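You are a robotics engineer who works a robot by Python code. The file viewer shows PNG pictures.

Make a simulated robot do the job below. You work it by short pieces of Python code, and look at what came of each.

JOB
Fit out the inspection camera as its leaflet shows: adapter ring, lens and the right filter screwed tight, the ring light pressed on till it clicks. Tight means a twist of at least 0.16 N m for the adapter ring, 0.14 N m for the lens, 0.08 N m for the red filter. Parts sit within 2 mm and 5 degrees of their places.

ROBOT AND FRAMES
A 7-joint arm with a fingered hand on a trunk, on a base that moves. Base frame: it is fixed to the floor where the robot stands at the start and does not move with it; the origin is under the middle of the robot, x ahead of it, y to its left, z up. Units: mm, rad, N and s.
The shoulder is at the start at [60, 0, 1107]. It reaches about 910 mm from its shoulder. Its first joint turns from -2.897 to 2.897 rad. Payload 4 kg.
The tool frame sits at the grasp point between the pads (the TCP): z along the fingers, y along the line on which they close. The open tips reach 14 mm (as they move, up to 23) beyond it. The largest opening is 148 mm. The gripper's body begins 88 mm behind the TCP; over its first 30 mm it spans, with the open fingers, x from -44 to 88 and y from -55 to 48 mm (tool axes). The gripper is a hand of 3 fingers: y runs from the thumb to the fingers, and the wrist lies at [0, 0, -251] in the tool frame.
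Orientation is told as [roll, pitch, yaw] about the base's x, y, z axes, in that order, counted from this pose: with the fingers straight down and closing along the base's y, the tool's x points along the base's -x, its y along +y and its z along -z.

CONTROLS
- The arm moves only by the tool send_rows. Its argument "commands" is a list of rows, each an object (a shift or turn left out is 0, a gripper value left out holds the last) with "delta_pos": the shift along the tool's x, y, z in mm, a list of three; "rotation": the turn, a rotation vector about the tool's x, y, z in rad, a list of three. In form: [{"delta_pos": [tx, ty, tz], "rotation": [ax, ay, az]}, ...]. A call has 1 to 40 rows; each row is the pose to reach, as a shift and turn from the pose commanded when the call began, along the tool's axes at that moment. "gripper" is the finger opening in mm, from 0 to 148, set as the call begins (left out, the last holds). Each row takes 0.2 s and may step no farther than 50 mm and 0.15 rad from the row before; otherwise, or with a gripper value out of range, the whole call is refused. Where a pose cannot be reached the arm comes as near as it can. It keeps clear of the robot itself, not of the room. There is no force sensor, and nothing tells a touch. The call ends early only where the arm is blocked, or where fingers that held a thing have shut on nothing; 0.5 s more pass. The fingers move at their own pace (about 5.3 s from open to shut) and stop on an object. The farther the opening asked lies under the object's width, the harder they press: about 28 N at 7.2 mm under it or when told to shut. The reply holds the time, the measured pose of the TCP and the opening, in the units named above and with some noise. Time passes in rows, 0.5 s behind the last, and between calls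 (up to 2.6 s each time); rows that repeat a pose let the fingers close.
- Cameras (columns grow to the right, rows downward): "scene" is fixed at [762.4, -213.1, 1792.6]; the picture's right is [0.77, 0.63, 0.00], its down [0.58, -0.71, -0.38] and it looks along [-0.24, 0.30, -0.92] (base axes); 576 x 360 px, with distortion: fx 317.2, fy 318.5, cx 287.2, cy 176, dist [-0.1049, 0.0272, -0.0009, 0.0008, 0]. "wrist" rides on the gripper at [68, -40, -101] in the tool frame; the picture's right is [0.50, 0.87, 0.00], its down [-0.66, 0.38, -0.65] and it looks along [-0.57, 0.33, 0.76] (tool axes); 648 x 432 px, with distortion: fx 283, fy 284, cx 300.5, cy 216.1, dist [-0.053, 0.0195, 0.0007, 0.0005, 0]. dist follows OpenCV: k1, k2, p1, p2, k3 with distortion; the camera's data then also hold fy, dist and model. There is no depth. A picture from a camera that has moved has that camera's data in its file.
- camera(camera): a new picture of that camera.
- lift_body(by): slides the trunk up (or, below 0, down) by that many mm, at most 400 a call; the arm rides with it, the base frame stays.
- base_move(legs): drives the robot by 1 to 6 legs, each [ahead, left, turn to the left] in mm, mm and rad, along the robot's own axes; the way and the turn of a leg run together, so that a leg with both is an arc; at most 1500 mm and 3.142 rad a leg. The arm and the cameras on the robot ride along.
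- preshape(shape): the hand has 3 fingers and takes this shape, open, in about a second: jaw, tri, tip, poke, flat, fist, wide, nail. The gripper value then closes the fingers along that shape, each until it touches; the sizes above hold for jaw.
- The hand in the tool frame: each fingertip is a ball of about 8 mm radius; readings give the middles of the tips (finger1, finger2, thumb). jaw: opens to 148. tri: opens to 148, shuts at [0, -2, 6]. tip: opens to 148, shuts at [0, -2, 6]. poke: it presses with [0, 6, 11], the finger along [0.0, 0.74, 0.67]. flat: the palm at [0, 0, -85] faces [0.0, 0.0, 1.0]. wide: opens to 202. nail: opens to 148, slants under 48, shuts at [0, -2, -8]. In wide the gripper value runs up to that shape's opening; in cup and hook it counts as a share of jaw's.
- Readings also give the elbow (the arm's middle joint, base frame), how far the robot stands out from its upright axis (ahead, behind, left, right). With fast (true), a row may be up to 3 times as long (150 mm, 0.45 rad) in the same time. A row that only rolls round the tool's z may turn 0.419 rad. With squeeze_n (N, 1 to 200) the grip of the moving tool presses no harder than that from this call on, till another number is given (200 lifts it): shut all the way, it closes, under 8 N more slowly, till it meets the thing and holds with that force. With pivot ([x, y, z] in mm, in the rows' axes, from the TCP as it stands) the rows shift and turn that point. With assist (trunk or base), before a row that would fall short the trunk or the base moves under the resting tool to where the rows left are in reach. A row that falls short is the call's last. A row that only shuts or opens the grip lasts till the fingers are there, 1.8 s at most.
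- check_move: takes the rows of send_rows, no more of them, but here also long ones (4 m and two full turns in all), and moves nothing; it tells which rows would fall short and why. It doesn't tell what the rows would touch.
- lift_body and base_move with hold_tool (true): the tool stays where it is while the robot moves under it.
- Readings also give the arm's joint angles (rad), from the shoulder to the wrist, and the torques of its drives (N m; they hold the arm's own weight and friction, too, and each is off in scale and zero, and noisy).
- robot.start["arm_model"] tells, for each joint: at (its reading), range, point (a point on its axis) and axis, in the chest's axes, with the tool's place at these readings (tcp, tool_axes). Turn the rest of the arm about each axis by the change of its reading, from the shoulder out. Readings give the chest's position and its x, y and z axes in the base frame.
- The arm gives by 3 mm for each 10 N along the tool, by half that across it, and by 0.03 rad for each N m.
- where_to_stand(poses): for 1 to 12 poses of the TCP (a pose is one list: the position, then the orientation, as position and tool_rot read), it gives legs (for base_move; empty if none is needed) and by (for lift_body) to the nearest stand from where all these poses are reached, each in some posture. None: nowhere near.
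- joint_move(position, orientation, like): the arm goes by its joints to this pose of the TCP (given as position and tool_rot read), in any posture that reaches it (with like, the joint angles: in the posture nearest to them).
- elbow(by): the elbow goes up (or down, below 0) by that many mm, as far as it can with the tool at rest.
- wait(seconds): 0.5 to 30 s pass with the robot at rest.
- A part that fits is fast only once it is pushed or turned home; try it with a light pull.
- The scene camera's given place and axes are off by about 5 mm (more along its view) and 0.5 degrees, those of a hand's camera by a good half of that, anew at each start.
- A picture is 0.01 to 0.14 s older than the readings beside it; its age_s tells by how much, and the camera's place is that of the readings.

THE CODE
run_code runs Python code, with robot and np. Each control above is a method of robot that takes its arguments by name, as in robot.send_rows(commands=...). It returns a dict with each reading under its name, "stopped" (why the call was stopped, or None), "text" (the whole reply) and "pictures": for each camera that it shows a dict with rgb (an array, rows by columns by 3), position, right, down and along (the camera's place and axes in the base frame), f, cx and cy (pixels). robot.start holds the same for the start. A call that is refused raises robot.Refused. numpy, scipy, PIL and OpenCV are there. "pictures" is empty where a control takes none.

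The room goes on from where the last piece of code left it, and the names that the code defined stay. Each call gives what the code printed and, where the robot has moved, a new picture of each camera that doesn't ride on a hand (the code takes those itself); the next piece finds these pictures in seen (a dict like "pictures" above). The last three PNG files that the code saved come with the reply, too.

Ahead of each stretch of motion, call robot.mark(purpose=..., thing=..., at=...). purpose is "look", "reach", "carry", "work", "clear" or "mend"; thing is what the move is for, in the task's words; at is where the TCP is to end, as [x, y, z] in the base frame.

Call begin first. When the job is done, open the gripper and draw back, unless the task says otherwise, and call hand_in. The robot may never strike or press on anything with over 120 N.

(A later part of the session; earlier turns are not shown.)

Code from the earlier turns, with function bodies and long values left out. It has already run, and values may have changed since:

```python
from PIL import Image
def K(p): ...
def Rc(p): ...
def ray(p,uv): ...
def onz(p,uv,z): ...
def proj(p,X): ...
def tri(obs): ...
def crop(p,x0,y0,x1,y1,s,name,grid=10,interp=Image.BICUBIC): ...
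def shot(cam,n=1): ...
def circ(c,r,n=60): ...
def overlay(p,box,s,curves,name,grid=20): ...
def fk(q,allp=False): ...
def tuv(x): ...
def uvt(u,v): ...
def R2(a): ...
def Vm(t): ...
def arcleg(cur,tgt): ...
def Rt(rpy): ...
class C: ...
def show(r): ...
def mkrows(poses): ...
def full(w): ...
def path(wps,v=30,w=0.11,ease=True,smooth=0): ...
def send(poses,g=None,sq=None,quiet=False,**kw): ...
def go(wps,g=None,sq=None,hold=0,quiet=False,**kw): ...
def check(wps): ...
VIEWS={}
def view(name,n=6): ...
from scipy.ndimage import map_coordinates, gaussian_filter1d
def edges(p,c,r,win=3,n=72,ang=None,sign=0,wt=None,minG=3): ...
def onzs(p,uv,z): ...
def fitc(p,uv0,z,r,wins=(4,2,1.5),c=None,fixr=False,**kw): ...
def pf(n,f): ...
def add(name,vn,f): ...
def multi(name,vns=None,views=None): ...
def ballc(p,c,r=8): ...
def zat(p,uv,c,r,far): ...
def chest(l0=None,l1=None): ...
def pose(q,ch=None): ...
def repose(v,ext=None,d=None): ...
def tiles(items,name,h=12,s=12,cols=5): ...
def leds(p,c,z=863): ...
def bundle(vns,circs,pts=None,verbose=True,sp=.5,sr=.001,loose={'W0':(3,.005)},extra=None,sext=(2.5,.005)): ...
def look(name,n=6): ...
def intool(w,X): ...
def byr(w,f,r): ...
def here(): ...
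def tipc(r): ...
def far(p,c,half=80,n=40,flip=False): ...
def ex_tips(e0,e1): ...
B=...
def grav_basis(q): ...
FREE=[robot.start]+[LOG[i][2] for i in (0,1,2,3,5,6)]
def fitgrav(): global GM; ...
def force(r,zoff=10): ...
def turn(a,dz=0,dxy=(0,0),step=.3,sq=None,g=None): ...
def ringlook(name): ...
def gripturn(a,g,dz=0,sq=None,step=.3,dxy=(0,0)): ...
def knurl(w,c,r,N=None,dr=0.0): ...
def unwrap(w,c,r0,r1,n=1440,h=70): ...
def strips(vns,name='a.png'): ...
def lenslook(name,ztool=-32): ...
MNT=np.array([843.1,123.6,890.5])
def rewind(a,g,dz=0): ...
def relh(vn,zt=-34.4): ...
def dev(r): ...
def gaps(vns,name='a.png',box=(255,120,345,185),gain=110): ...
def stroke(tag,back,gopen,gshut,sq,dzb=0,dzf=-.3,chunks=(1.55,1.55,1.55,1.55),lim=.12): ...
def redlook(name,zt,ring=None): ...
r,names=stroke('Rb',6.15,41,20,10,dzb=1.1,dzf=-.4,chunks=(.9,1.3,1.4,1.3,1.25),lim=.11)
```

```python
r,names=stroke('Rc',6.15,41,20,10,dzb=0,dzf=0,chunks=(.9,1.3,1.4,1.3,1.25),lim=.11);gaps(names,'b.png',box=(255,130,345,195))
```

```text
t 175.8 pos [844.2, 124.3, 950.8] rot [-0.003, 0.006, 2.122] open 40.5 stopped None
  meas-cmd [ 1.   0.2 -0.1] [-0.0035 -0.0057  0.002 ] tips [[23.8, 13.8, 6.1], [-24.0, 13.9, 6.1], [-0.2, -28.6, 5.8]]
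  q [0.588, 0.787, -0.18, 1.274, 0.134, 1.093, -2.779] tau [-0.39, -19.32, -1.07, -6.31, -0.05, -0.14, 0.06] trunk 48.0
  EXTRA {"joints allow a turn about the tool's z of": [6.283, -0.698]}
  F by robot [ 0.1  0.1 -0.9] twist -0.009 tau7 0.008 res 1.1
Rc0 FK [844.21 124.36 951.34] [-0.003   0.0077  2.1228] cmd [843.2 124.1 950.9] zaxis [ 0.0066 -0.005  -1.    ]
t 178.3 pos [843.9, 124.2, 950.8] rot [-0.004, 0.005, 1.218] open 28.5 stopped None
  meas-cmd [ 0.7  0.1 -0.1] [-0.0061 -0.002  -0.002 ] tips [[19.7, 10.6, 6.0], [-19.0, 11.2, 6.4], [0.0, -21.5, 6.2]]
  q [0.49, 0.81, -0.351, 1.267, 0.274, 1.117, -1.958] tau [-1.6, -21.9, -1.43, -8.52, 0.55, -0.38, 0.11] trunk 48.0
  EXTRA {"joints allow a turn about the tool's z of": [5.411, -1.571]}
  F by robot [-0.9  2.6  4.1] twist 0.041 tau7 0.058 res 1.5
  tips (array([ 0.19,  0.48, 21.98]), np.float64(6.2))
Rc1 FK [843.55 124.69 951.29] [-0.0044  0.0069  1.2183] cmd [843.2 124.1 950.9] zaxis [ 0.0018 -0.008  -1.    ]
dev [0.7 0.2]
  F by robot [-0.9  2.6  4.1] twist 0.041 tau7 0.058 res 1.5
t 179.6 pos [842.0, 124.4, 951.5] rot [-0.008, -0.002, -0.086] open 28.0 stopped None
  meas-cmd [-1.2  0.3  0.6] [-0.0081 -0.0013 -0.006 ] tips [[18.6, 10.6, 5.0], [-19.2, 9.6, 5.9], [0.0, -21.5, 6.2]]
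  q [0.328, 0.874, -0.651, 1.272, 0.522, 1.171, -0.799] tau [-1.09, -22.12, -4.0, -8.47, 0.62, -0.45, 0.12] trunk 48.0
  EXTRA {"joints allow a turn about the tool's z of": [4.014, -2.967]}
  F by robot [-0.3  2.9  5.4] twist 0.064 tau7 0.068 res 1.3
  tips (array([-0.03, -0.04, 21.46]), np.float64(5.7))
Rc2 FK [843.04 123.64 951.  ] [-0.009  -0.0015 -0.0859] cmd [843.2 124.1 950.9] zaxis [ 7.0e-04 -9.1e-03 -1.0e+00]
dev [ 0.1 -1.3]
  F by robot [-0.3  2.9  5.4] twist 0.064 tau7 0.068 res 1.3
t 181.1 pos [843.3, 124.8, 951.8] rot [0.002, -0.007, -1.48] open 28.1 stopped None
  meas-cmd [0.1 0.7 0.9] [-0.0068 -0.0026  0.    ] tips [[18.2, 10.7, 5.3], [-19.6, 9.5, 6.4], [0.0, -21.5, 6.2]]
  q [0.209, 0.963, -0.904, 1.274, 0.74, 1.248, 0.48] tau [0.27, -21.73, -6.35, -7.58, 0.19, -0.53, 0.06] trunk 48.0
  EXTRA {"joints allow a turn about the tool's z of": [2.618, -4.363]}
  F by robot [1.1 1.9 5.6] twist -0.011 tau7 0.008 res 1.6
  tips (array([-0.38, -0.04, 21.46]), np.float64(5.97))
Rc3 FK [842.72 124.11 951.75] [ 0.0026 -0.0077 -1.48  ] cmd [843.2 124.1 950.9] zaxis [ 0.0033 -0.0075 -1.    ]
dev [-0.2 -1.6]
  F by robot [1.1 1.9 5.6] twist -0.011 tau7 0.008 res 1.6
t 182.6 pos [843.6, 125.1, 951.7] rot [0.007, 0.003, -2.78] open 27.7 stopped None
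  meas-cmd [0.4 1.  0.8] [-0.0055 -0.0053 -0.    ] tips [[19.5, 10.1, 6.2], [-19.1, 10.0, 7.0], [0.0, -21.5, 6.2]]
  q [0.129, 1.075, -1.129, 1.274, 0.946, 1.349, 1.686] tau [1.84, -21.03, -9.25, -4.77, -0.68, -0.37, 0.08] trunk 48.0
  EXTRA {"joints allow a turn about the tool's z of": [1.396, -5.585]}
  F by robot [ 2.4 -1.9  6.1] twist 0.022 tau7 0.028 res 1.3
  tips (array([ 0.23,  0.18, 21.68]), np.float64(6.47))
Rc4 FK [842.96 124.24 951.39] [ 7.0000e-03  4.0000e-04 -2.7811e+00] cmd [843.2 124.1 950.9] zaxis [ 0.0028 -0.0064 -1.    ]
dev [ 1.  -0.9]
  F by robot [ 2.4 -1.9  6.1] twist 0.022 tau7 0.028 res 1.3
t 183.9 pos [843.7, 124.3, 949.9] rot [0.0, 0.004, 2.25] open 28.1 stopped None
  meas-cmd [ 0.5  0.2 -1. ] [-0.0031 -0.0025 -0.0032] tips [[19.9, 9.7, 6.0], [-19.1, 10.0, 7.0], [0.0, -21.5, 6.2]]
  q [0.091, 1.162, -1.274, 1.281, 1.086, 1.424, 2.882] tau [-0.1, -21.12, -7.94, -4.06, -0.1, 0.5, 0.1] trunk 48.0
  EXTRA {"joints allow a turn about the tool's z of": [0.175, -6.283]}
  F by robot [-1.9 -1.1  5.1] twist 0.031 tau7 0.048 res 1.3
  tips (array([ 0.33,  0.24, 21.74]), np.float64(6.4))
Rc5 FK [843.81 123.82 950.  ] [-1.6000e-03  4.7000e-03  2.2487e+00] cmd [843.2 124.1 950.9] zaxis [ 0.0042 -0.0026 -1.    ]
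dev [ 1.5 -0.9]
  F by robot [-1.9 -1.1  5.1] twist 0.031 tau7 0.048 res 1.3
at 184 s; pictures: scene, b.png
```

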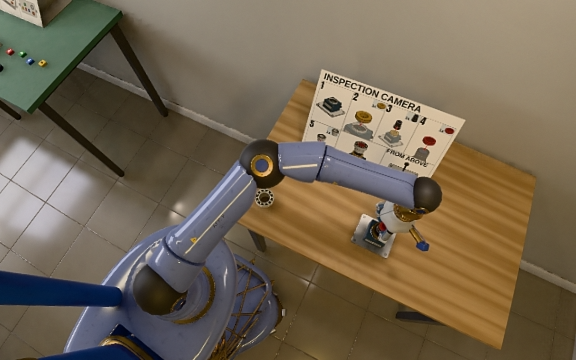

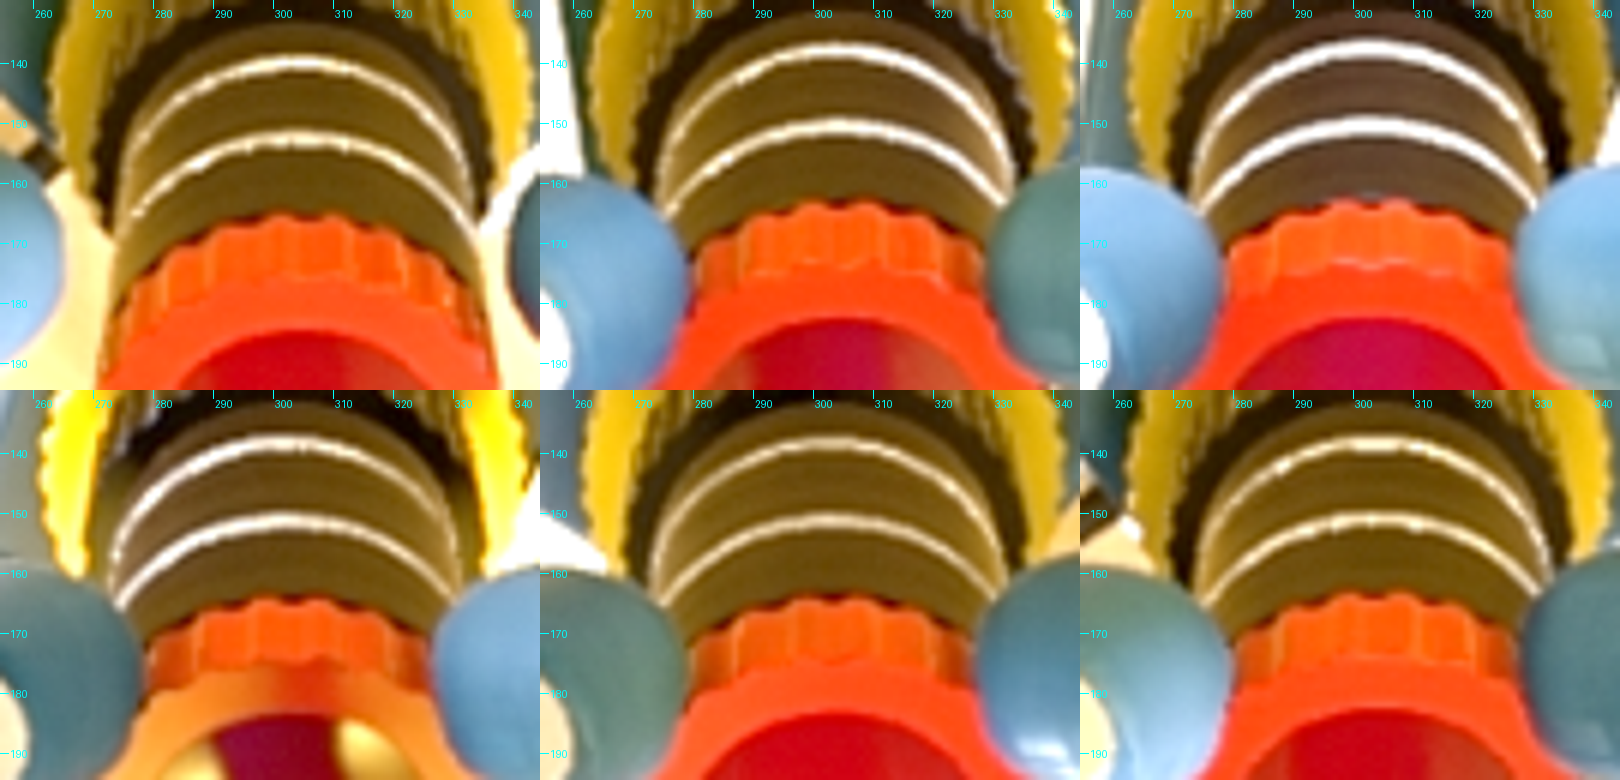

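```python
r,names=stroke('Rd',6.15,41,20,10,dzb=0,dzf=-.7,chunks=(.9,1.3,1.4,1.3,1.25),lim=.12);gaps(names,'b.png',box=(255,130,345,195))
```

```text
t 189.3 pos [842.5, 123.6, 951.4] rot [-0.003, 0.005, 2.119] open 41.6 stopped None
  meas-cmd [-0.7 -0.5  0.5] [-0.0027 -0.0052 -0.001 ] tips [[24.0, 14.3, 4.9], [-24.0, 13.7, 5.7], [-0.3, -28.1, 5.8]]
  q [0.585, 0.785, -0.188, 1.279, 0.143, 1.091, -2.782] tau [0.11, -19.41, -1.04, -6.51, 0.01, -0.09, 0.05] trunk 48.0
  EXTRA {"joints allow a turn about the tool's z of": [6.283, -0.698]}
  F by robot [ 0.1  0.  -0.3] twist -0.007 tau7 -0.002 res 0.4
Rd0 FK [844.18 123.56 951.21] [-2.1000e-03  5.3000e-03  2.1184e+00] cmd [843.2 124.1 950.9] zaxis [ 0.0046 -0.0035 -1.    ]
t 191.4 pos [843.7, 123.7, 950.9] rot [-0.007, 0.004, 1.224] open 27.3 stopped None
  meas-cmd [ 0.5 -0.4  0.7] [-0.0062 -0.0052  0.004 ] tips [[19.5, 6.5, 4.6], [-16.7, 15.3, 5.9], [-0.6, -21.0, 6.4]]
  q [0.483, 0.805, -0.36, 1.279, 0.279, 1.108, -1.967] tau [-0.82, -19.33, -0.89, -6.8, 0.51, 0.0, 0.28] trunk 48.0
  EXTRA {"joints allow a turn about the tool's z of": [5.411, -1.571]}
  F by robot [-1.7  1.3  0.1] twist 0.202 tau7 0.228 res 1.5
  tips (array([-1.13,  0.48, 21.49]), np.float64(5.63))
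Rd1 FK [843.23 123.74 951.15] [-0.0072  0.0033  1.2228] cmd [843.2 124.1 950.2] zaxis [ 0.0056 -0.0055 -1.    ]
dev [4.1 4.9]
  F by robot [-1.7  1.3  0.1] twist 0.202 tau7 0.228 res 1.5
at 191 s; pictures: scene, b.png
```

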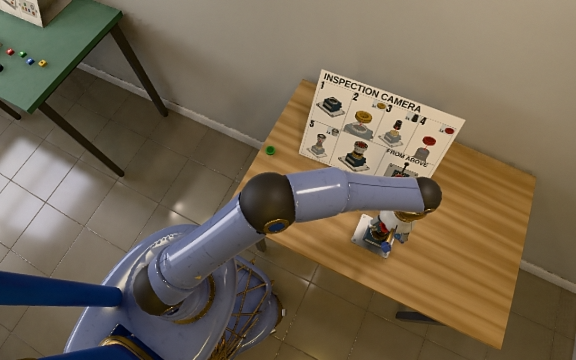

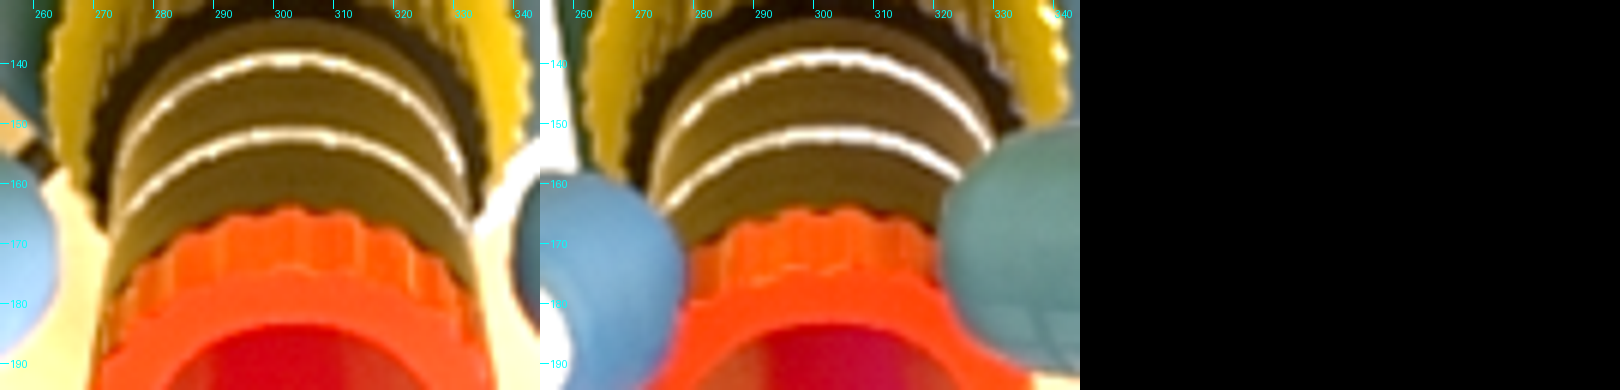

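```python
robot.mark(purpose='clear',thing='red filter',at=[843.3,124,975])
r=send([here()],g=42,quiet=True)
robot.mark(purpose='reach',thing='ring light',at=[506.4,-6.5,861])
r=go([[843.2,124.1,975,1.22],[800,108,985,1.22],[540,6,935,1.22],[506.4,-6.5,898,1.22]],v=28,smooth=1,g=76);force(r);FREE.append(r)
w=look('K1');f=fitc(w,None,862,16.7,c=[506.4,-6.5],sign=1,wins=(3,2,1.5));add('light_in','K1',f);print(intool(w,f['c']))
g=fitc(w,None,862,27,c=f['c'],sign=1,wins=(2.5,2,1.5));add('light_b','K1',g)
crop(w,200,85,410,290,5,'a.png',grid=10)
# leaflet 'from above', rectified
v=repose(VIEWS['R8']);BLp=B['BL'];e1=(B['BR']-BLp);e1/=np.linalg.norm(e1);e2=np.array([444,335,1086])-BLp;e2-=e1*(e1@e2);e2/=np.linalg.norm(e2)
gx,gy=np.meshgrid(np.arange(270,420,.15),np.arange(130,0,-.15));q=proj(v,BLp+np.outer(gx.ravel(),e1)+np.outer(gy.ravel(),e2))
Image.fromarray(np.stack([map_coordinates(v['rgb'][...,k],[q[:,1],q[:,0]],order=3).reshape(gx.shape) for k in range(3)],-1).clip(0,255).astype(np.uint8)).save('b.png')
crop(VIEWS['M1'],510,230,610,305,10,'c.png')
```

```text
t 196.8 pos [505.5, -8.0, 897.5] rot [-0.007, 0.003, 1.222] open 75.3 stopped None
  meas-cmd [-0.9 -1.5 -0.5] [-0.0052 -0.0055  0.002 ] tips [[39.8, 23.1, 5.6], [-39.4, 23.0, 6.2], [-0.4, -45.8, 6.2]]
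  q [-0.239, 0.365, -0.305, 2.262, 0.201, 0.545, -1.319] tau [0.44, -11.24, -0.58, -4.45, 0.07, -0.01, 0.04] trunk 48.0
  EXTRA {"joints allow a turn about the tool's z of": [5.236, -2.967]}
  F by robot [-0.3  0.   0.3] twist -0.010 tau7 -0.012 res 1.2
K1 FK [506.4   -8.23 898.46] [-0.0058  0.0039  1.2205] cmd [506.4  -6.5 898. ] zaxis [ 0.0041 -0.0056 -1.    ]
light_in@K1 [507.56  -7.21 862.  ] r 16.81 rms 0.09 n 70 [299.5 167.7]
[-1.49592313 -0.53241001 36.45932084]
light_b@K1 [507.56  -6.67 862.  ] r 26.84 rms 0.08 n 72 [299.3 168.5]
at 197 s; pictures: scene, a.png, b.png, c.png
```

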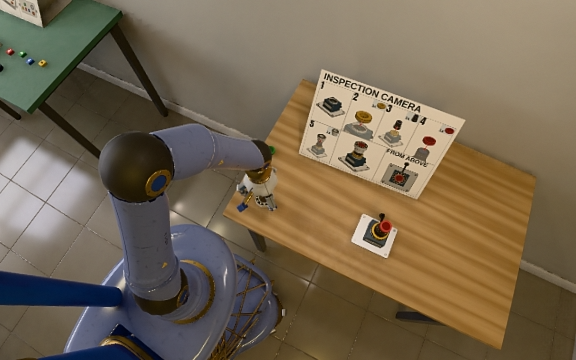

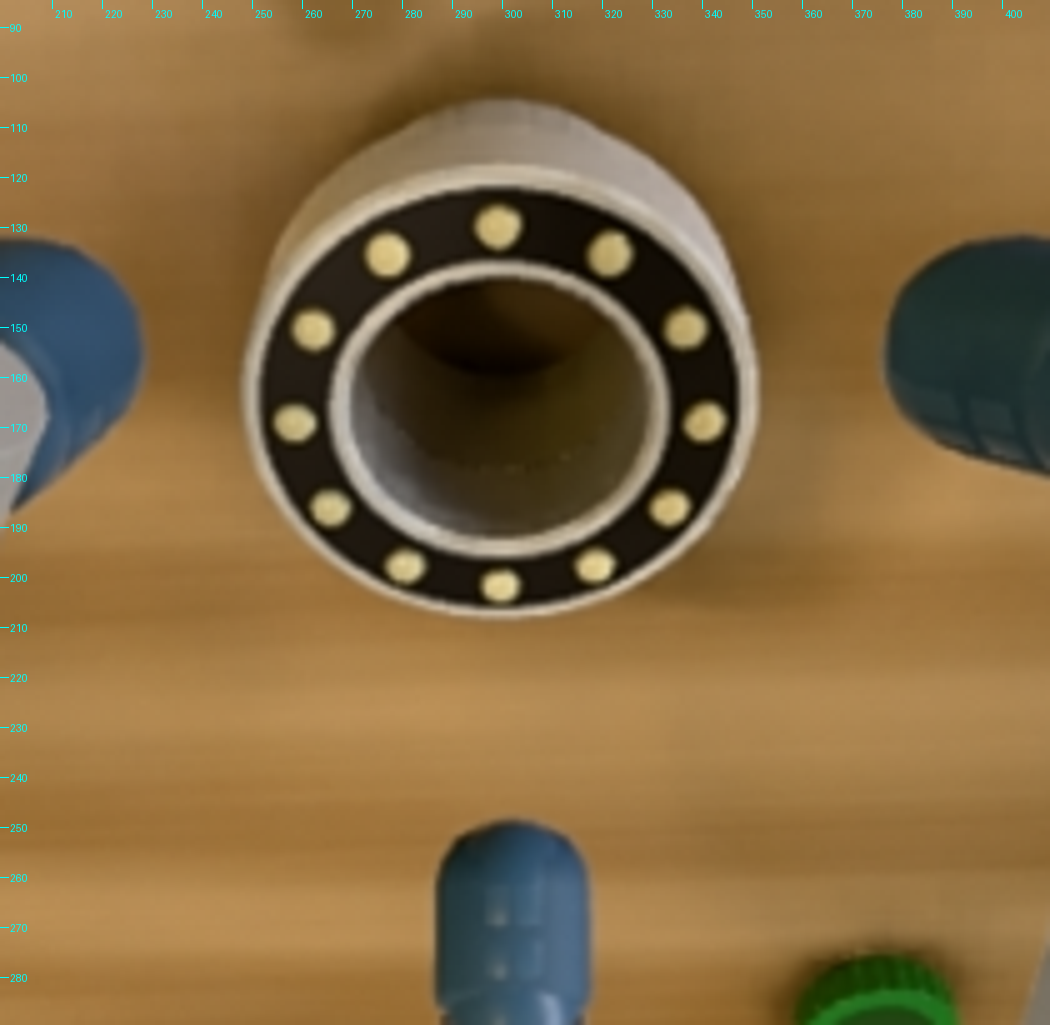

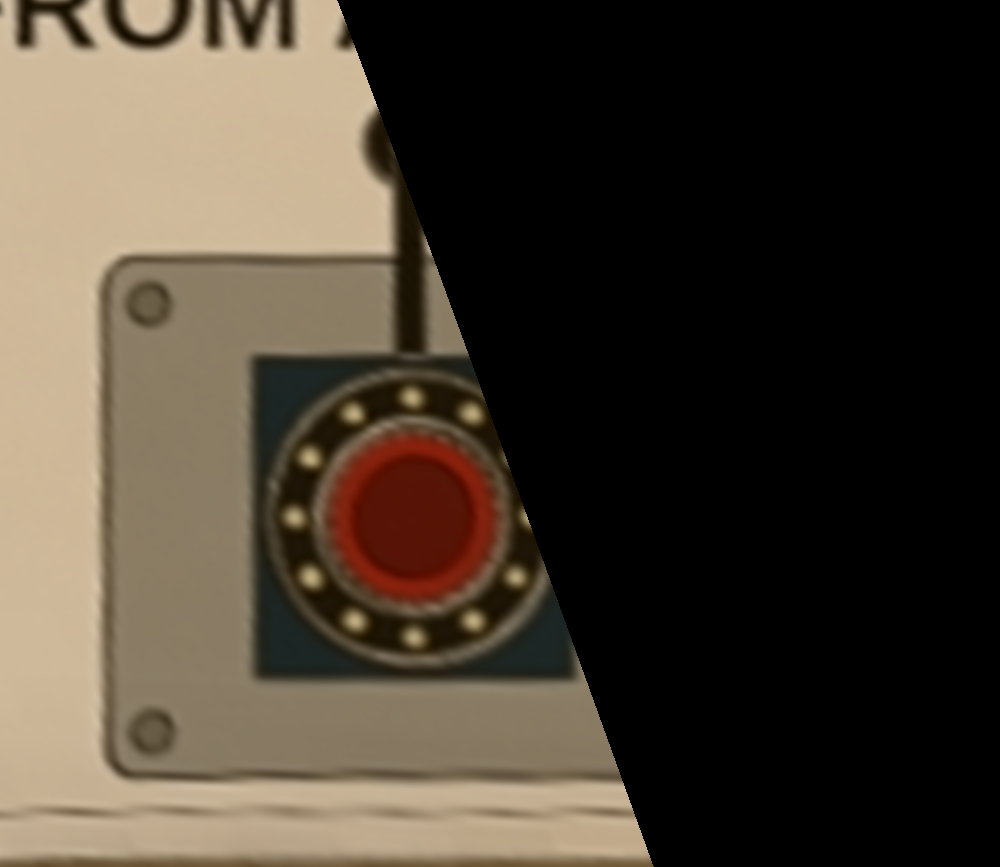

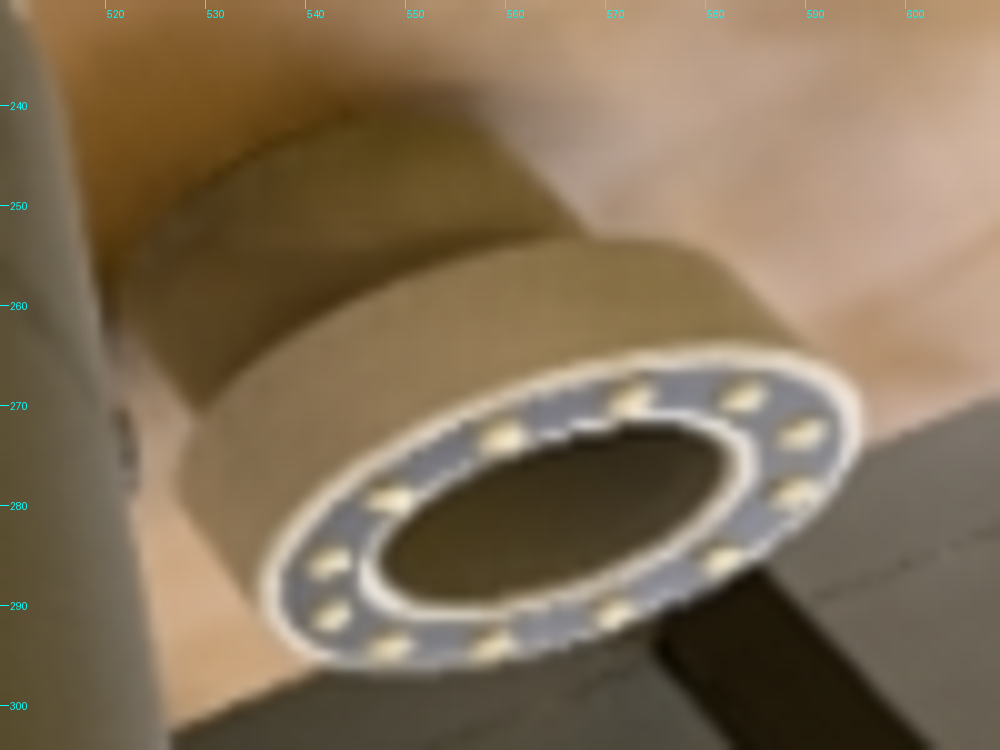

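```python
c=np.array([507.56,-6.9]);print('head bottom',zat(w,(299,109.5),c,28.7,False),'bore bottom',zat(w,(299,159.5),c,16.8,True))
r=go([[507.5,-5.4,860.5,1.22]],v=12,g=70);force(r)
def lightlook(name,zt,extra=[]):
    w=look(name);c=w['P']+w['R'][:,2]*zt;g=fitc(w,None,c[2],26.84,c=c,sign=1,wins=(5,2.5,1.5));pf('board',g);c=byr(w,g,26.85);print('top',c.round(2),'in tool',intool(w,c).round(2))
    overlay(w,(195,85,410,290),5,[(circ(c,26.85),'cyan')]+extra,'a.png',10);return w,c
w,c=lightlook('K2',-1.2)
```

```text
head bottom 850.1085756920065 bore bottom 821.8151955544331
t 198.5 pos [507.2, -5.8, 859.7] rot [-0.007, 0.003, 1.222] open 68.9 stopped None
  meas-cmd [-0.3 -0.4 -0.8] [-0.0052 -0.0055  0.002 ] tips [[37.0, 20.9, 6.0], [-36.7, 20.9, 5.5], [0.2, -42.6, 5.6]]
  q [-0.182, 0.469, -0.248, 2.264, 0.255, 0.438, -1.372] tau [0.47, -12.11, -0.59, -4.05, 0.11, -0.09, 0.01] trunk 48.0
  EXTRA {"joints allow a turn about the tool's z of": [5.236, -2.967]}
  F by robot [-0.4  0.5 -0.3] twist -0.027 tau7 -0.042 res 1.6
K2 FK [507.84  -5.71 861.23] [-0.0055  0.0024  1.2212] cmd [507.5  -5.4 860.5] zaxis [ 0.0043 -0.0041 -1.    ]
board [507.39  -6.73 862.43] r 26.78 rms 0.07 n 72 [303.4 207.2]
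top [507.35  -6.54 862.19] in tool [ 0.94  0.17 -0.95]
at 199 s; pictures: scene, a.png
```

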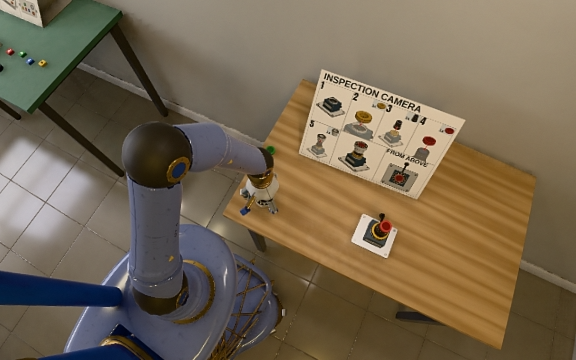

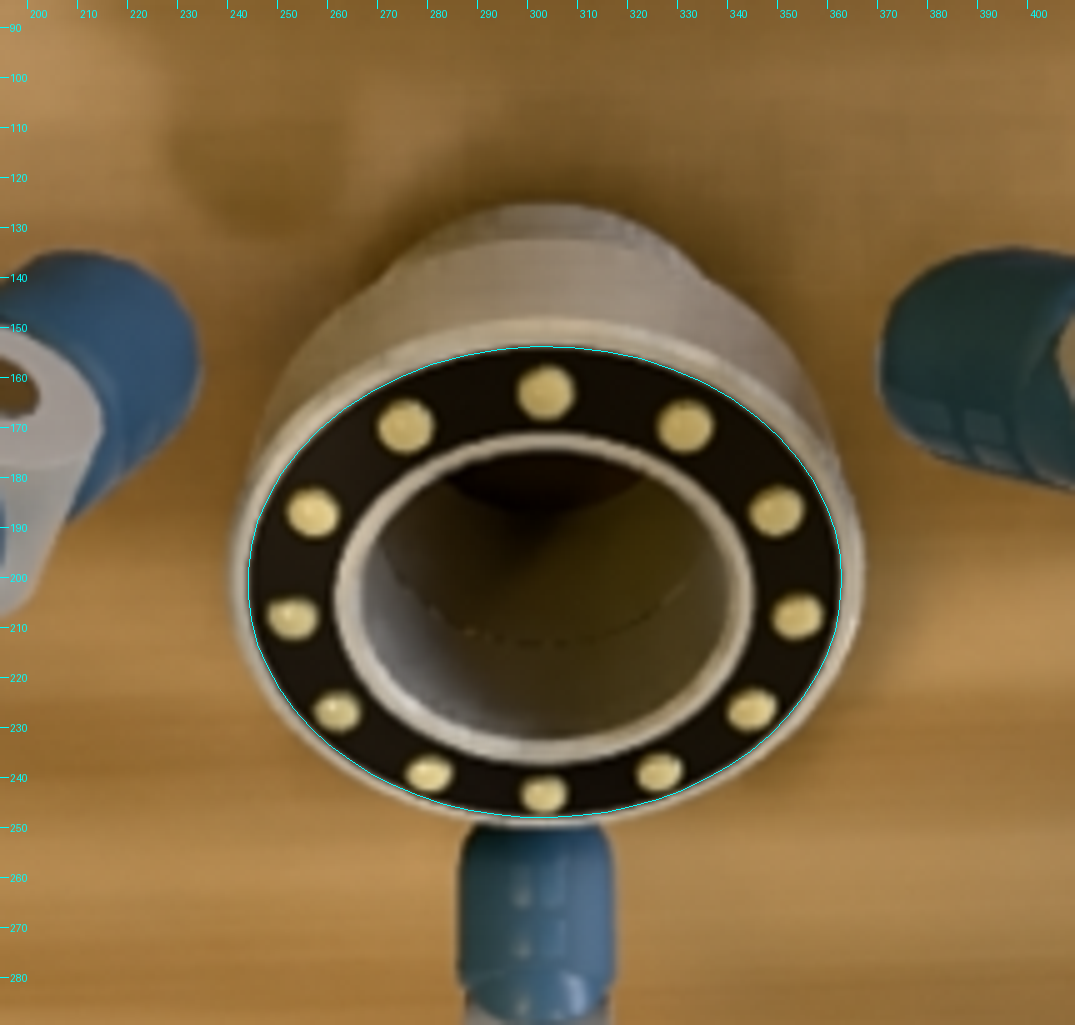

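```python
r=send([here()],g=42,sq=22);force(r);print(tipc(r))
w,c=lightlook('K3',-1.2)
assert 48<r['opening']<60
robot.mark(purpose='carry',thing='ring light',at=[843.3,124,985])
r=go([[508,-5,895,1.22],[600,30,970,1.24],[760,92,1012,1.265],[835,121,1014,1.267],[843.2,124,1006,1.267],[843.2,124,995,1.267]],v=26,smooth=1);force(r);print(tipc(r))
w,c=lightlook('K4',-1.5,[(circ([843.5,124,890.8],24.7),'lime')]);crop(w,195,35,410,260,5,'b.png')
```

```text
t 199.5 pos [507.1, -5.7, 859.7] rot [-0.007, 0.003, 1.223] open 52.1 stopped None
  meas-cmd [-0.4 -0.3 -0.8] [-0.0052 -0.0056  0.003 ] tips [[30.3, 16.4, 6.2], [-29.2, 17.0, 6.2], [0.1, -33.0, 4.8]]
  q [-0.182, 0.469, -0.248, 2.264, 0.255, 0.438, -1.372] tau [0.1, -12.58, -0.93, -3.85, 0.0, 0.0, 0.05] trunk 48.0
  EXTRA {"joints allow a turn about the tool's z of": [5.236, -2.967]}
  F by robot [ 0.1 -0.1  1.1] twist -0.008 tau7 -0.002 res 1.1
(array([ 0.39,  0.75, 33.76]), np.float64(5.73))
K3 FK [507.79  -5.73 861.2 ] [-0.0055  0.0024  1.2212] cmd [507.5  -5.4 860.5] zaxis [ 0.0043 -0.0041 -1.    ]
board [506.63  -5.55 862.4 ] r 27.00 rms 0.13 n 71 [304.4 209.5]
top [506.71  -6.01 862.97] in tool [ 0.63  0.9  -1.77]
t 203.9 pos [842.6, 127.2, 996.0] rot [-0.003, 0.002, 1.269] open 52.4 stopped None
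  meas-cmd [-0.6  3.2  1. ] [-0.0028 -0.0023  0.002 ] tips [[30.3, 16.4, 6.2], [-29.2, 17.0, 6.2], [0.1, -33.0, 4.8]]
  q [0.464, 0.766, -0.407, 1.213, 0.293, 1.222, -2.016] tau [0.73, -18.84, -2.13, -7.08, -0.02, -0.1, 0.02] trunk 48.0
  EXTRA {"joints allow a turn about the tool's z of": [5.411, -1.222]}
  F by robot [0.4 0.1 0.3] twist -0.034 tau7 -0.032 res 1.7
(array([ 0.39,  0.75, 33.76]), np.float64(5.73))
K4 FK [842.79 125.19 996.34] [-0.0021  0.0035  1.2689] cmd [843.2 124.  995. ] zaxis [ 0.001 -0.004 -1.   ]
board [841.47 125.42 997.84] r 26.96 rms 0.10 n 69 [304.7 210.1]
top [841.56 125.1  998.26] in tool [ 0.46  1.14 -1.92]
at 204 s; pictures: scene, a.png, b.png
```

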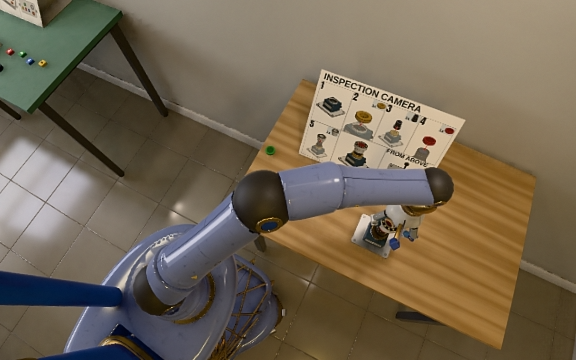

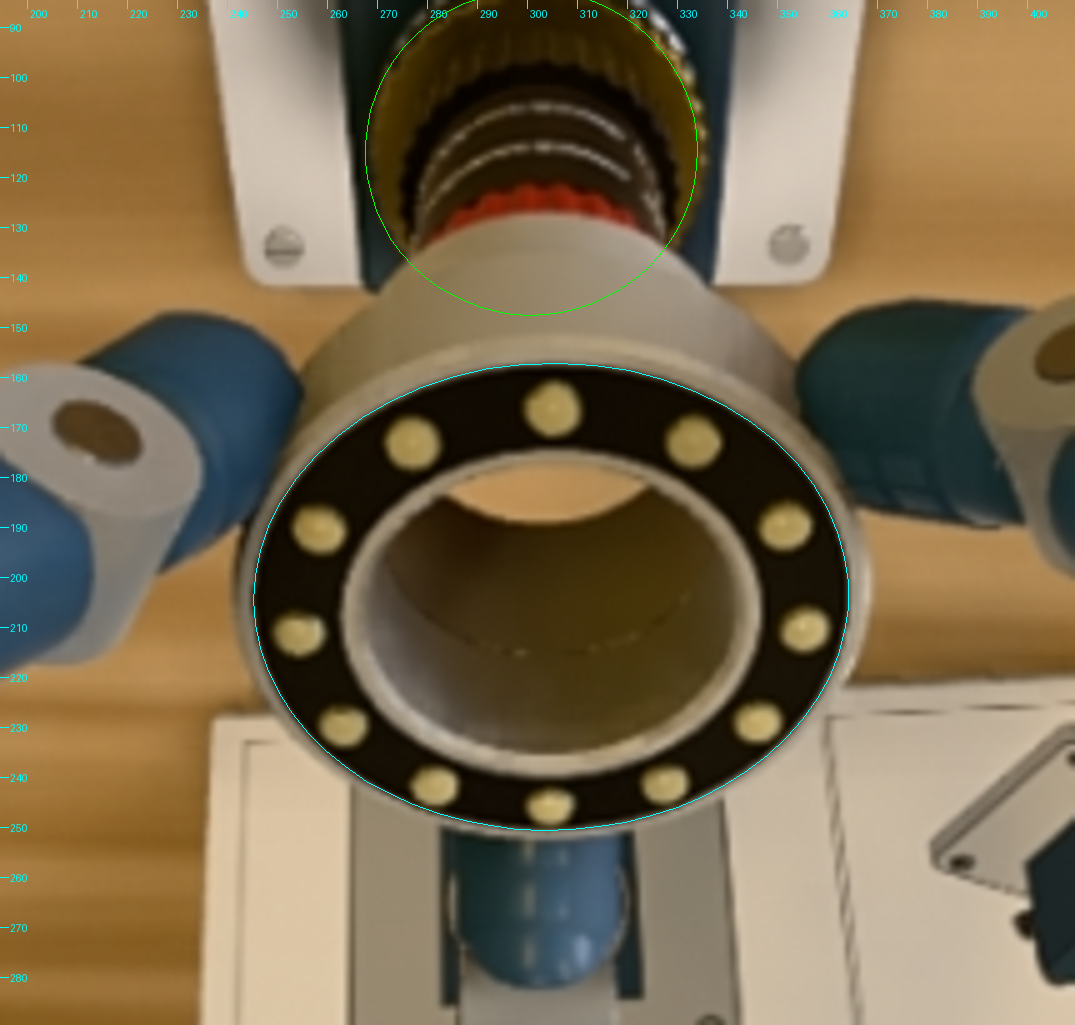

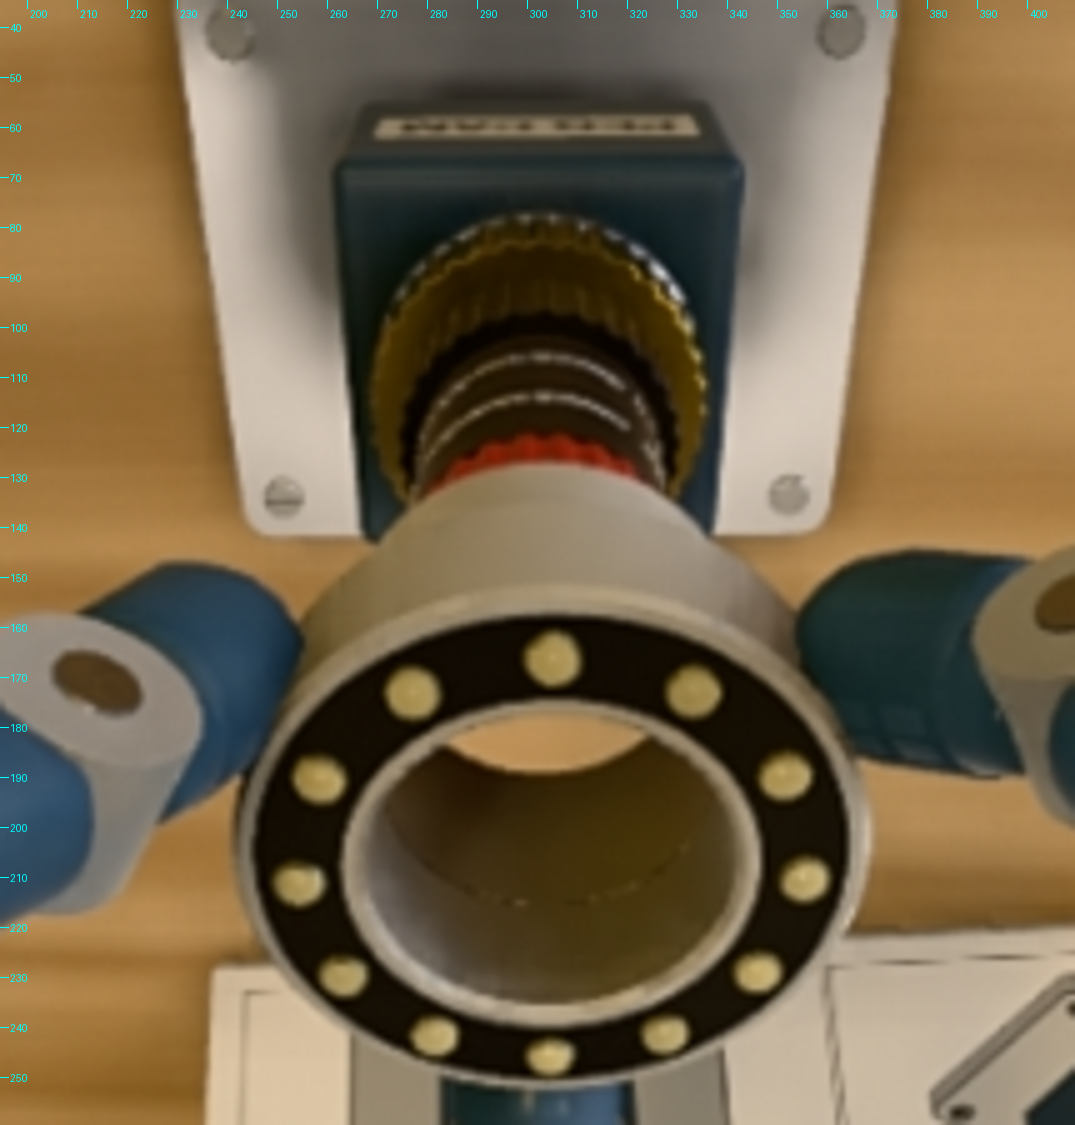

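```python
sc=np.array([onz(w,uv,829.6) for uv in[(240.7,41.3),(362.8,40.8),(352.2,133.5),(251.2,134)]]);print(sc.mean(0),np.linalg.norm(sc[0]-sc[2]),np.linalg.norm(sc[1]-sc[3]))
v=repose(VIEWS['K2']);c2=np.array([507.35,-6.54,862.19-40.3])
Eo=edges(v,c2,22.5,4,ang=far(v,c2,35,flip=True));ro=np.median(np.linalg.norm(onzs(v,Eo,c2[2])[:,:2]-c2[:2],axis=1))
Ei=edges(v,c2,16.8,2,ang=far(v,c2,30),sign=1,minG=1);ri=np.median(np.linalg.norm(onzs(v,Ei,c2[2])[:,:2]-c2[:2],axis=1));print(ro,ri)
cb=c-[0,0,40.3]
pf('bottom outer',fitc(w,None,cb[2],ro,c=cb,ang=far(w,cb,35,flip=True),fixr=True,wins=(3,2)))
pf('bottom bore',fitc(w,None,cb[2],ri,c=cb,ang=far(w,cb,35),fixr=True,wins=(3,2),sign=-1))
pf('filter',fitc(w,None,938.5,16.3,c=MNT,ang=far(w,MNT,45,flip=True),fixr=True,wins=(2.5,2),sign=-1,wt=[.8,-.6,0]))
pf('collar',fitc(w,None,879.2,25.2,c=MNT,ang=far(w,MNT,60,flip=True),sign=-1,wins=(2,1.5),fixr=True))
```

```text
[842.71858338 123.39664592 829.6       ] 129.87644747364158 130.0702395425891
21.914125144682153 16.87138309809722
bottom outer [841.88 124.76 957.96] r 21.91 rms 0.08 n 40 [303.4 164.2]
bottom bore [842.1  124.95 957.96] r 16.87 rms 0.10 n 40 [303.  164.4]
filter [842.18 124.26 938.5 ] r 16.30 rms 0.17 n 39 [302.9 147.4]
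collar [842.48 123.5  879.2 ] r 25.20 rms 0.15 n 38 [302.2 111.2]
at 204 s; pictures: none, as the robot has not moved
```

```python
x,y=843.7,123.2
r=go([[x,y,989,1.267],[x,y,978,1.267]],v=3,ease=False);F=force(r);print(tipc(r))
w,c=lightlook('K5',-1.9)
```

```text
t 205.6 pos [843.6, 123.2, 977.9] rot [-0.003, 0.002, 1.269] open 52.4 stopped None
  meas-cmd [-0.1  0.  -0.1] [-0.0028 -0.0023  0.002 ] tips [[30.3, 16.4, 6.2], [-29.2, 17.0, 6.2], [0.1, -33.0, 4.8]]
  q [0.466, 0.778, -0.4, 1.246, 0.295, 1.175, -2.023] tau [-0.56, -19.75, -2.36, -6.45, -0.03, -0.09, 0.06] trunk 48.0
  EXTRA {"joints allow a turn about the tool's z of": [5.411, -1.571]}
  F by robot [-0.  -0.1  0.4] twist -0.005 tau7 0.008 res 1.4
(array([ 0.39,  0.75, 33.76]), np.float64(5.73))
K5 FK [843.74 123.46 979.14] [-0.0049  0.0021  1.2693] cmd [843.7 123.2 978. ] zaxis [ 0.004  -0.0034 -1.    ]
board [842.62 123.35 981.04] r 26.86 rms 0.10 n 70 [304.5 210. ]
top [842.62 123.33 981.06] in tool [ 0.46  1.02 -1.93]
at 206 s; pictures: scene, a.png
```

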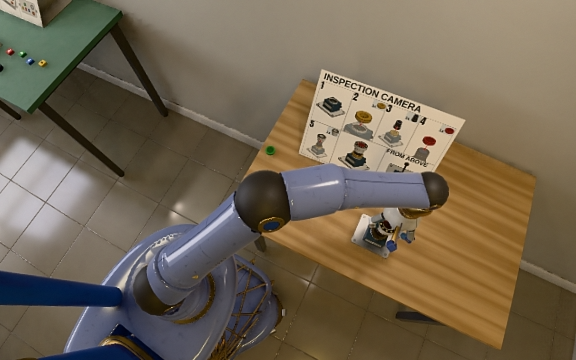

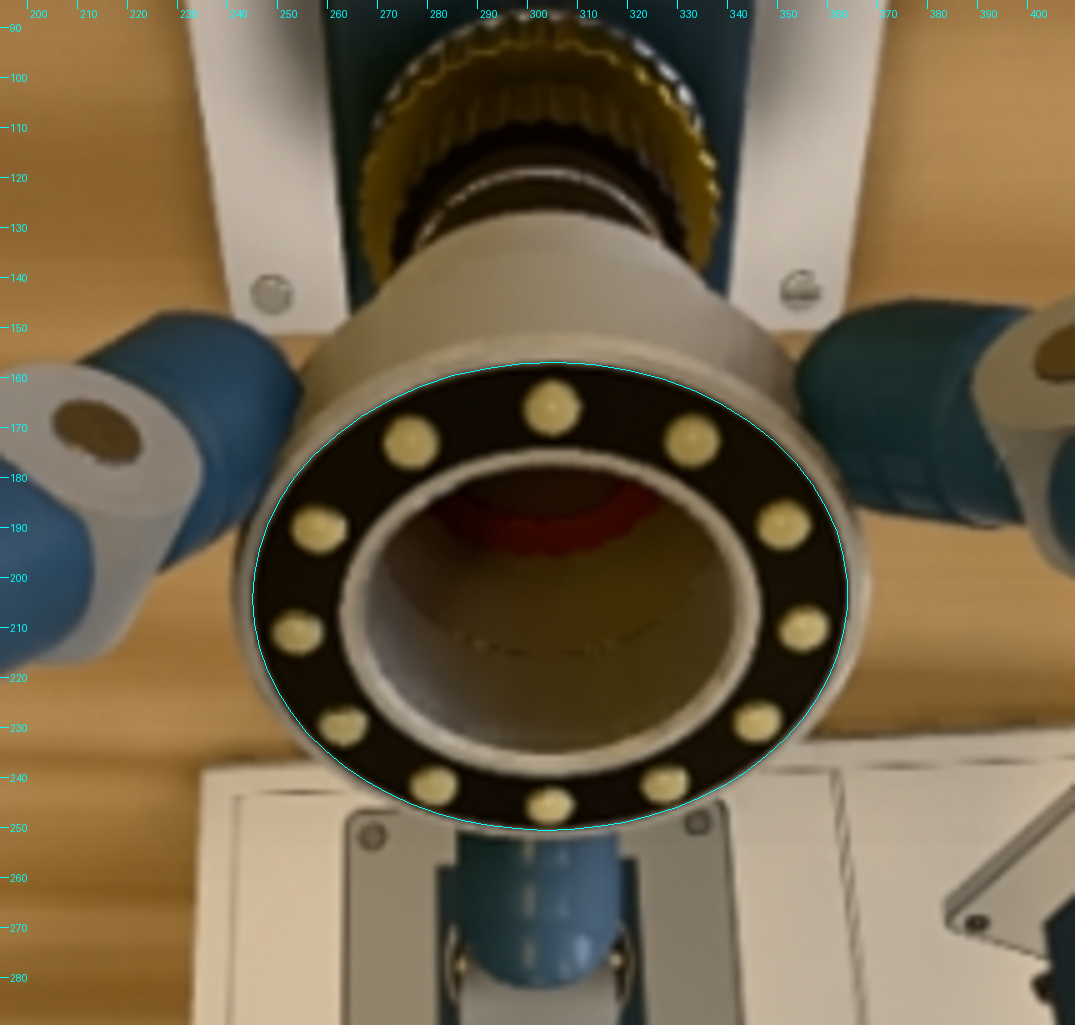

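```python
robot.mark(purpose='work',thing='ring light',at=[843.5,123.4,944])
r=go([[x+.2,y+.1,951,1.267]],v=6);F=force(r)
w,c=lightlook('K6',-1.9)
if F[2]>-8:
    r=go([[x+.2,y+.1,942.5,1.267]],v=2,ease=False);F=force(r);w,c=lightlook('K7',-2.5)
```

```text
t 207.6 pos [842.0, 123.8, 952.0] rot [-0.003, 0.002, 1.269] open 52.4 stopped None
  meas-cmd [-1.9  0.5  1. ] [-0.0028 -0.0023  0.002 ] tips [[30.3, 16.4, 6.2], [-29.2, 17.0, 6.2], [0.1, -33.0, 4.8]]
  q [0.473, 0.808, -0.386, 1.278, 0.302, 1.114, -2.03] tau [-0.38, -19.26, -2.12, -6.35, 0.03, -0.1, 0.07] trunk 48.0
  EXTRA {"joints allow a turn about the tool's z of": [5.411, -1.571]}
  F by robot [-0.1  0.2 -0.3] twist 0.004 tau7 0.018 res 1.0
K6 FK [844.56 122.46 951.84] [-0.0047  0.0032  1.2679] cmd [843.9 123.3 951. ] zaxis [ 0.0035 -0.0044 -1.    ]
board [843.49 122.37 953.74] r 26.85 rms 0.11 n 70 [304.3 210. ]
top [843.49 122.38 953.72] in tool [ 0.41  0.99 -1.89]
t 208.7 pos [843.8, 123.8, 945.5] rot [-0.003, 0.0, 1.269] open 52.4 stopped None
  meas-cmd [-0.1  0.5  3. ] [-0.0009 -0.0029  0.002 ] tips [[29.2, 16.4, 5.3], [-29.2, 17.0, 6.2], [0.1, -33.0, 4.8]]
  q [0.473, 0.815, -0.38, 1.286, 0.305, 1.096, -2.032] tau [0.12, -15.15, -1.09, -3.91, 0.08, 0.06, 0.03] trunk 48.0
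  EXTRA {"joints allow a turn about the tool's z of": [5.411, -1.571]}
  F by robot [-0.6 -0.1 -7.9] twist -0.028 tau7 -0.022 res 0.6
K7 FK [843.04 123.92 945.09] [-3.2000e-03 -1.0000e-04  1.2706e+00] cmd [843.9 123.3 942.5] zaxis [ 3.e-03 -9.e-04 -1.e+00]
board [842.19 123.82 947.59] r 26.83 rms 0.07 n 71 [303.9 210.8]
top [842.18 123.87 947.53] in tool [ 0.3   0.8  -2.45]
at 209 s; pictures: scene, a.png
```

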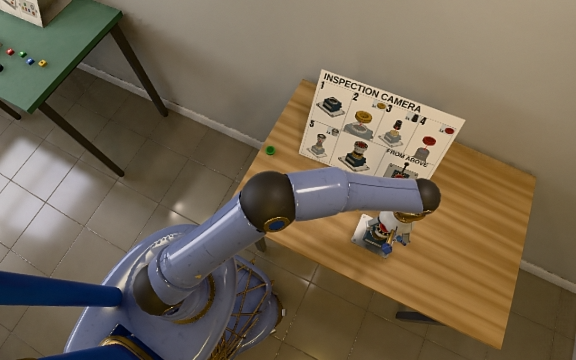

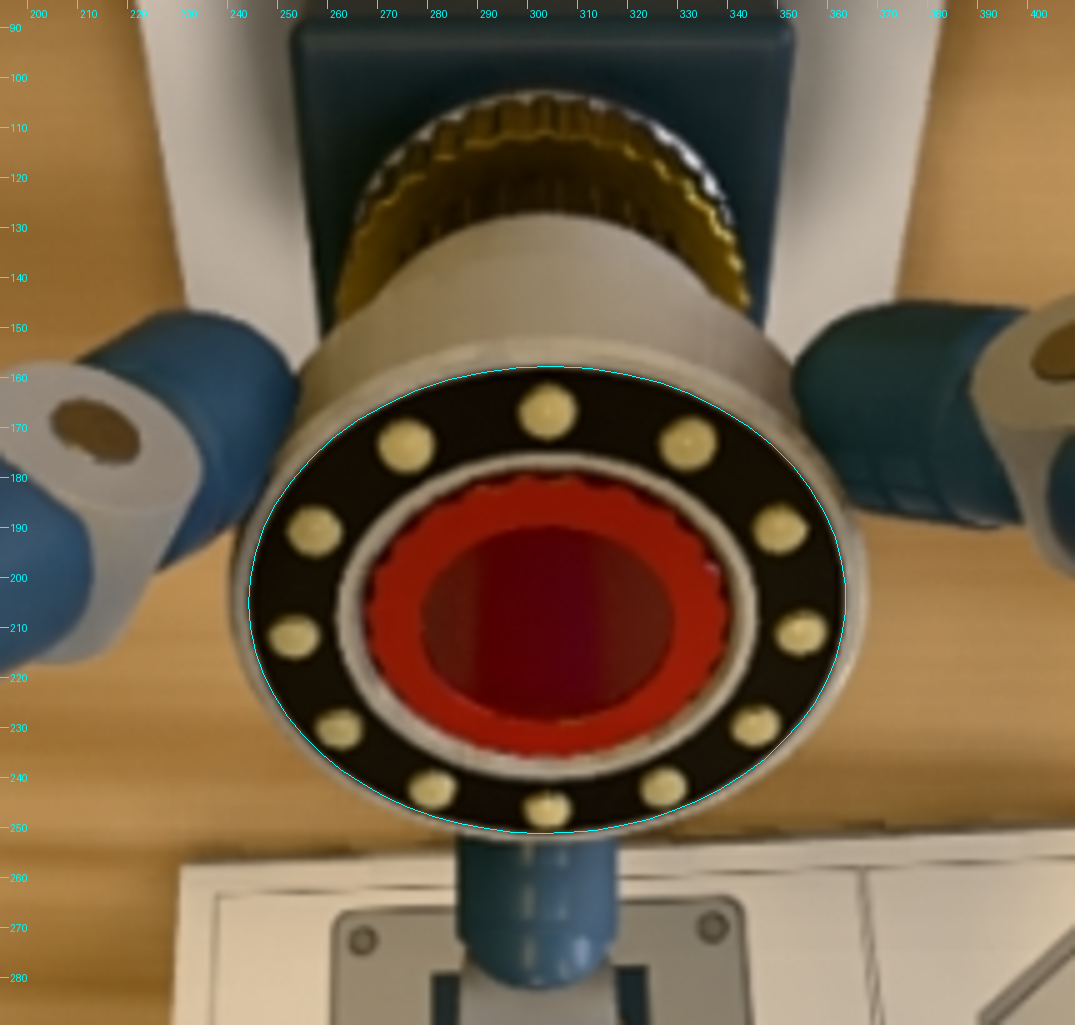

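```python
def relf(w,c):
    f=fitc(w,None,c[2]-1,11.55,c=c,sign=1,wins=(4,2,1.5),wt=[1,0,0]);o=w['position'];d=f['c']-o;t=(c[:2]-o[:2])@d[:2]/(d[:2]@d[:2]);print('light top over filter top %.2f'%(c[2]-(o+t*d)[2]))
relf(w,c)
r=go([[x+.2,y+.1,936.5,1.267]],v=1.5,ease=False);F=force(r);w,c=lightlook('K8',-3);relf(w,c)
```

```text
light top over filter top 0.30
t 210.0 pos [844.1, 123.3, 944.7] rot [-0.004, -0.003, 1.269] open 52.9 stopped None
  meas-cmd [0.2 0.  8.2] [ 0.0017 -0.0047  0.002 ] tips [[29.9, 16.6, 5.4], [-29.5, 17.4, 5.1], [0.1, -33.0, 4.8]]
  q [0.476, 0.819, -0.379, 1.283, 0.305, 1.093, -2.032] tau [0.6, -10.34, -1.04, -1.06, -0.25, -0.35, 0.0] trunk 48.0
  EXTRA {"joints allow a turn about the tool's z of": [5.411, -1.571]}
  F by robot [  1.4   0.  -17.8] twist -0.062 tau7 -0.052 res 0.8
K8 FK [844.7  124.21 943.71] [-0.0045 -0.0016  1.2691] cmd [843.9 123.3 936.5] zaxis [ 4.7e-03  2.0e-04 -1.0e+00]
board [843.41 124.43 946.71] r 26.97 rms 0.08 n 72 [304.6 212.2]
top [843.5  124.07 947.15] in tool [ 0.48  1.09 -3.45]
light top over filter top 0.31
at 210 s; pictures: scene, a.png
```

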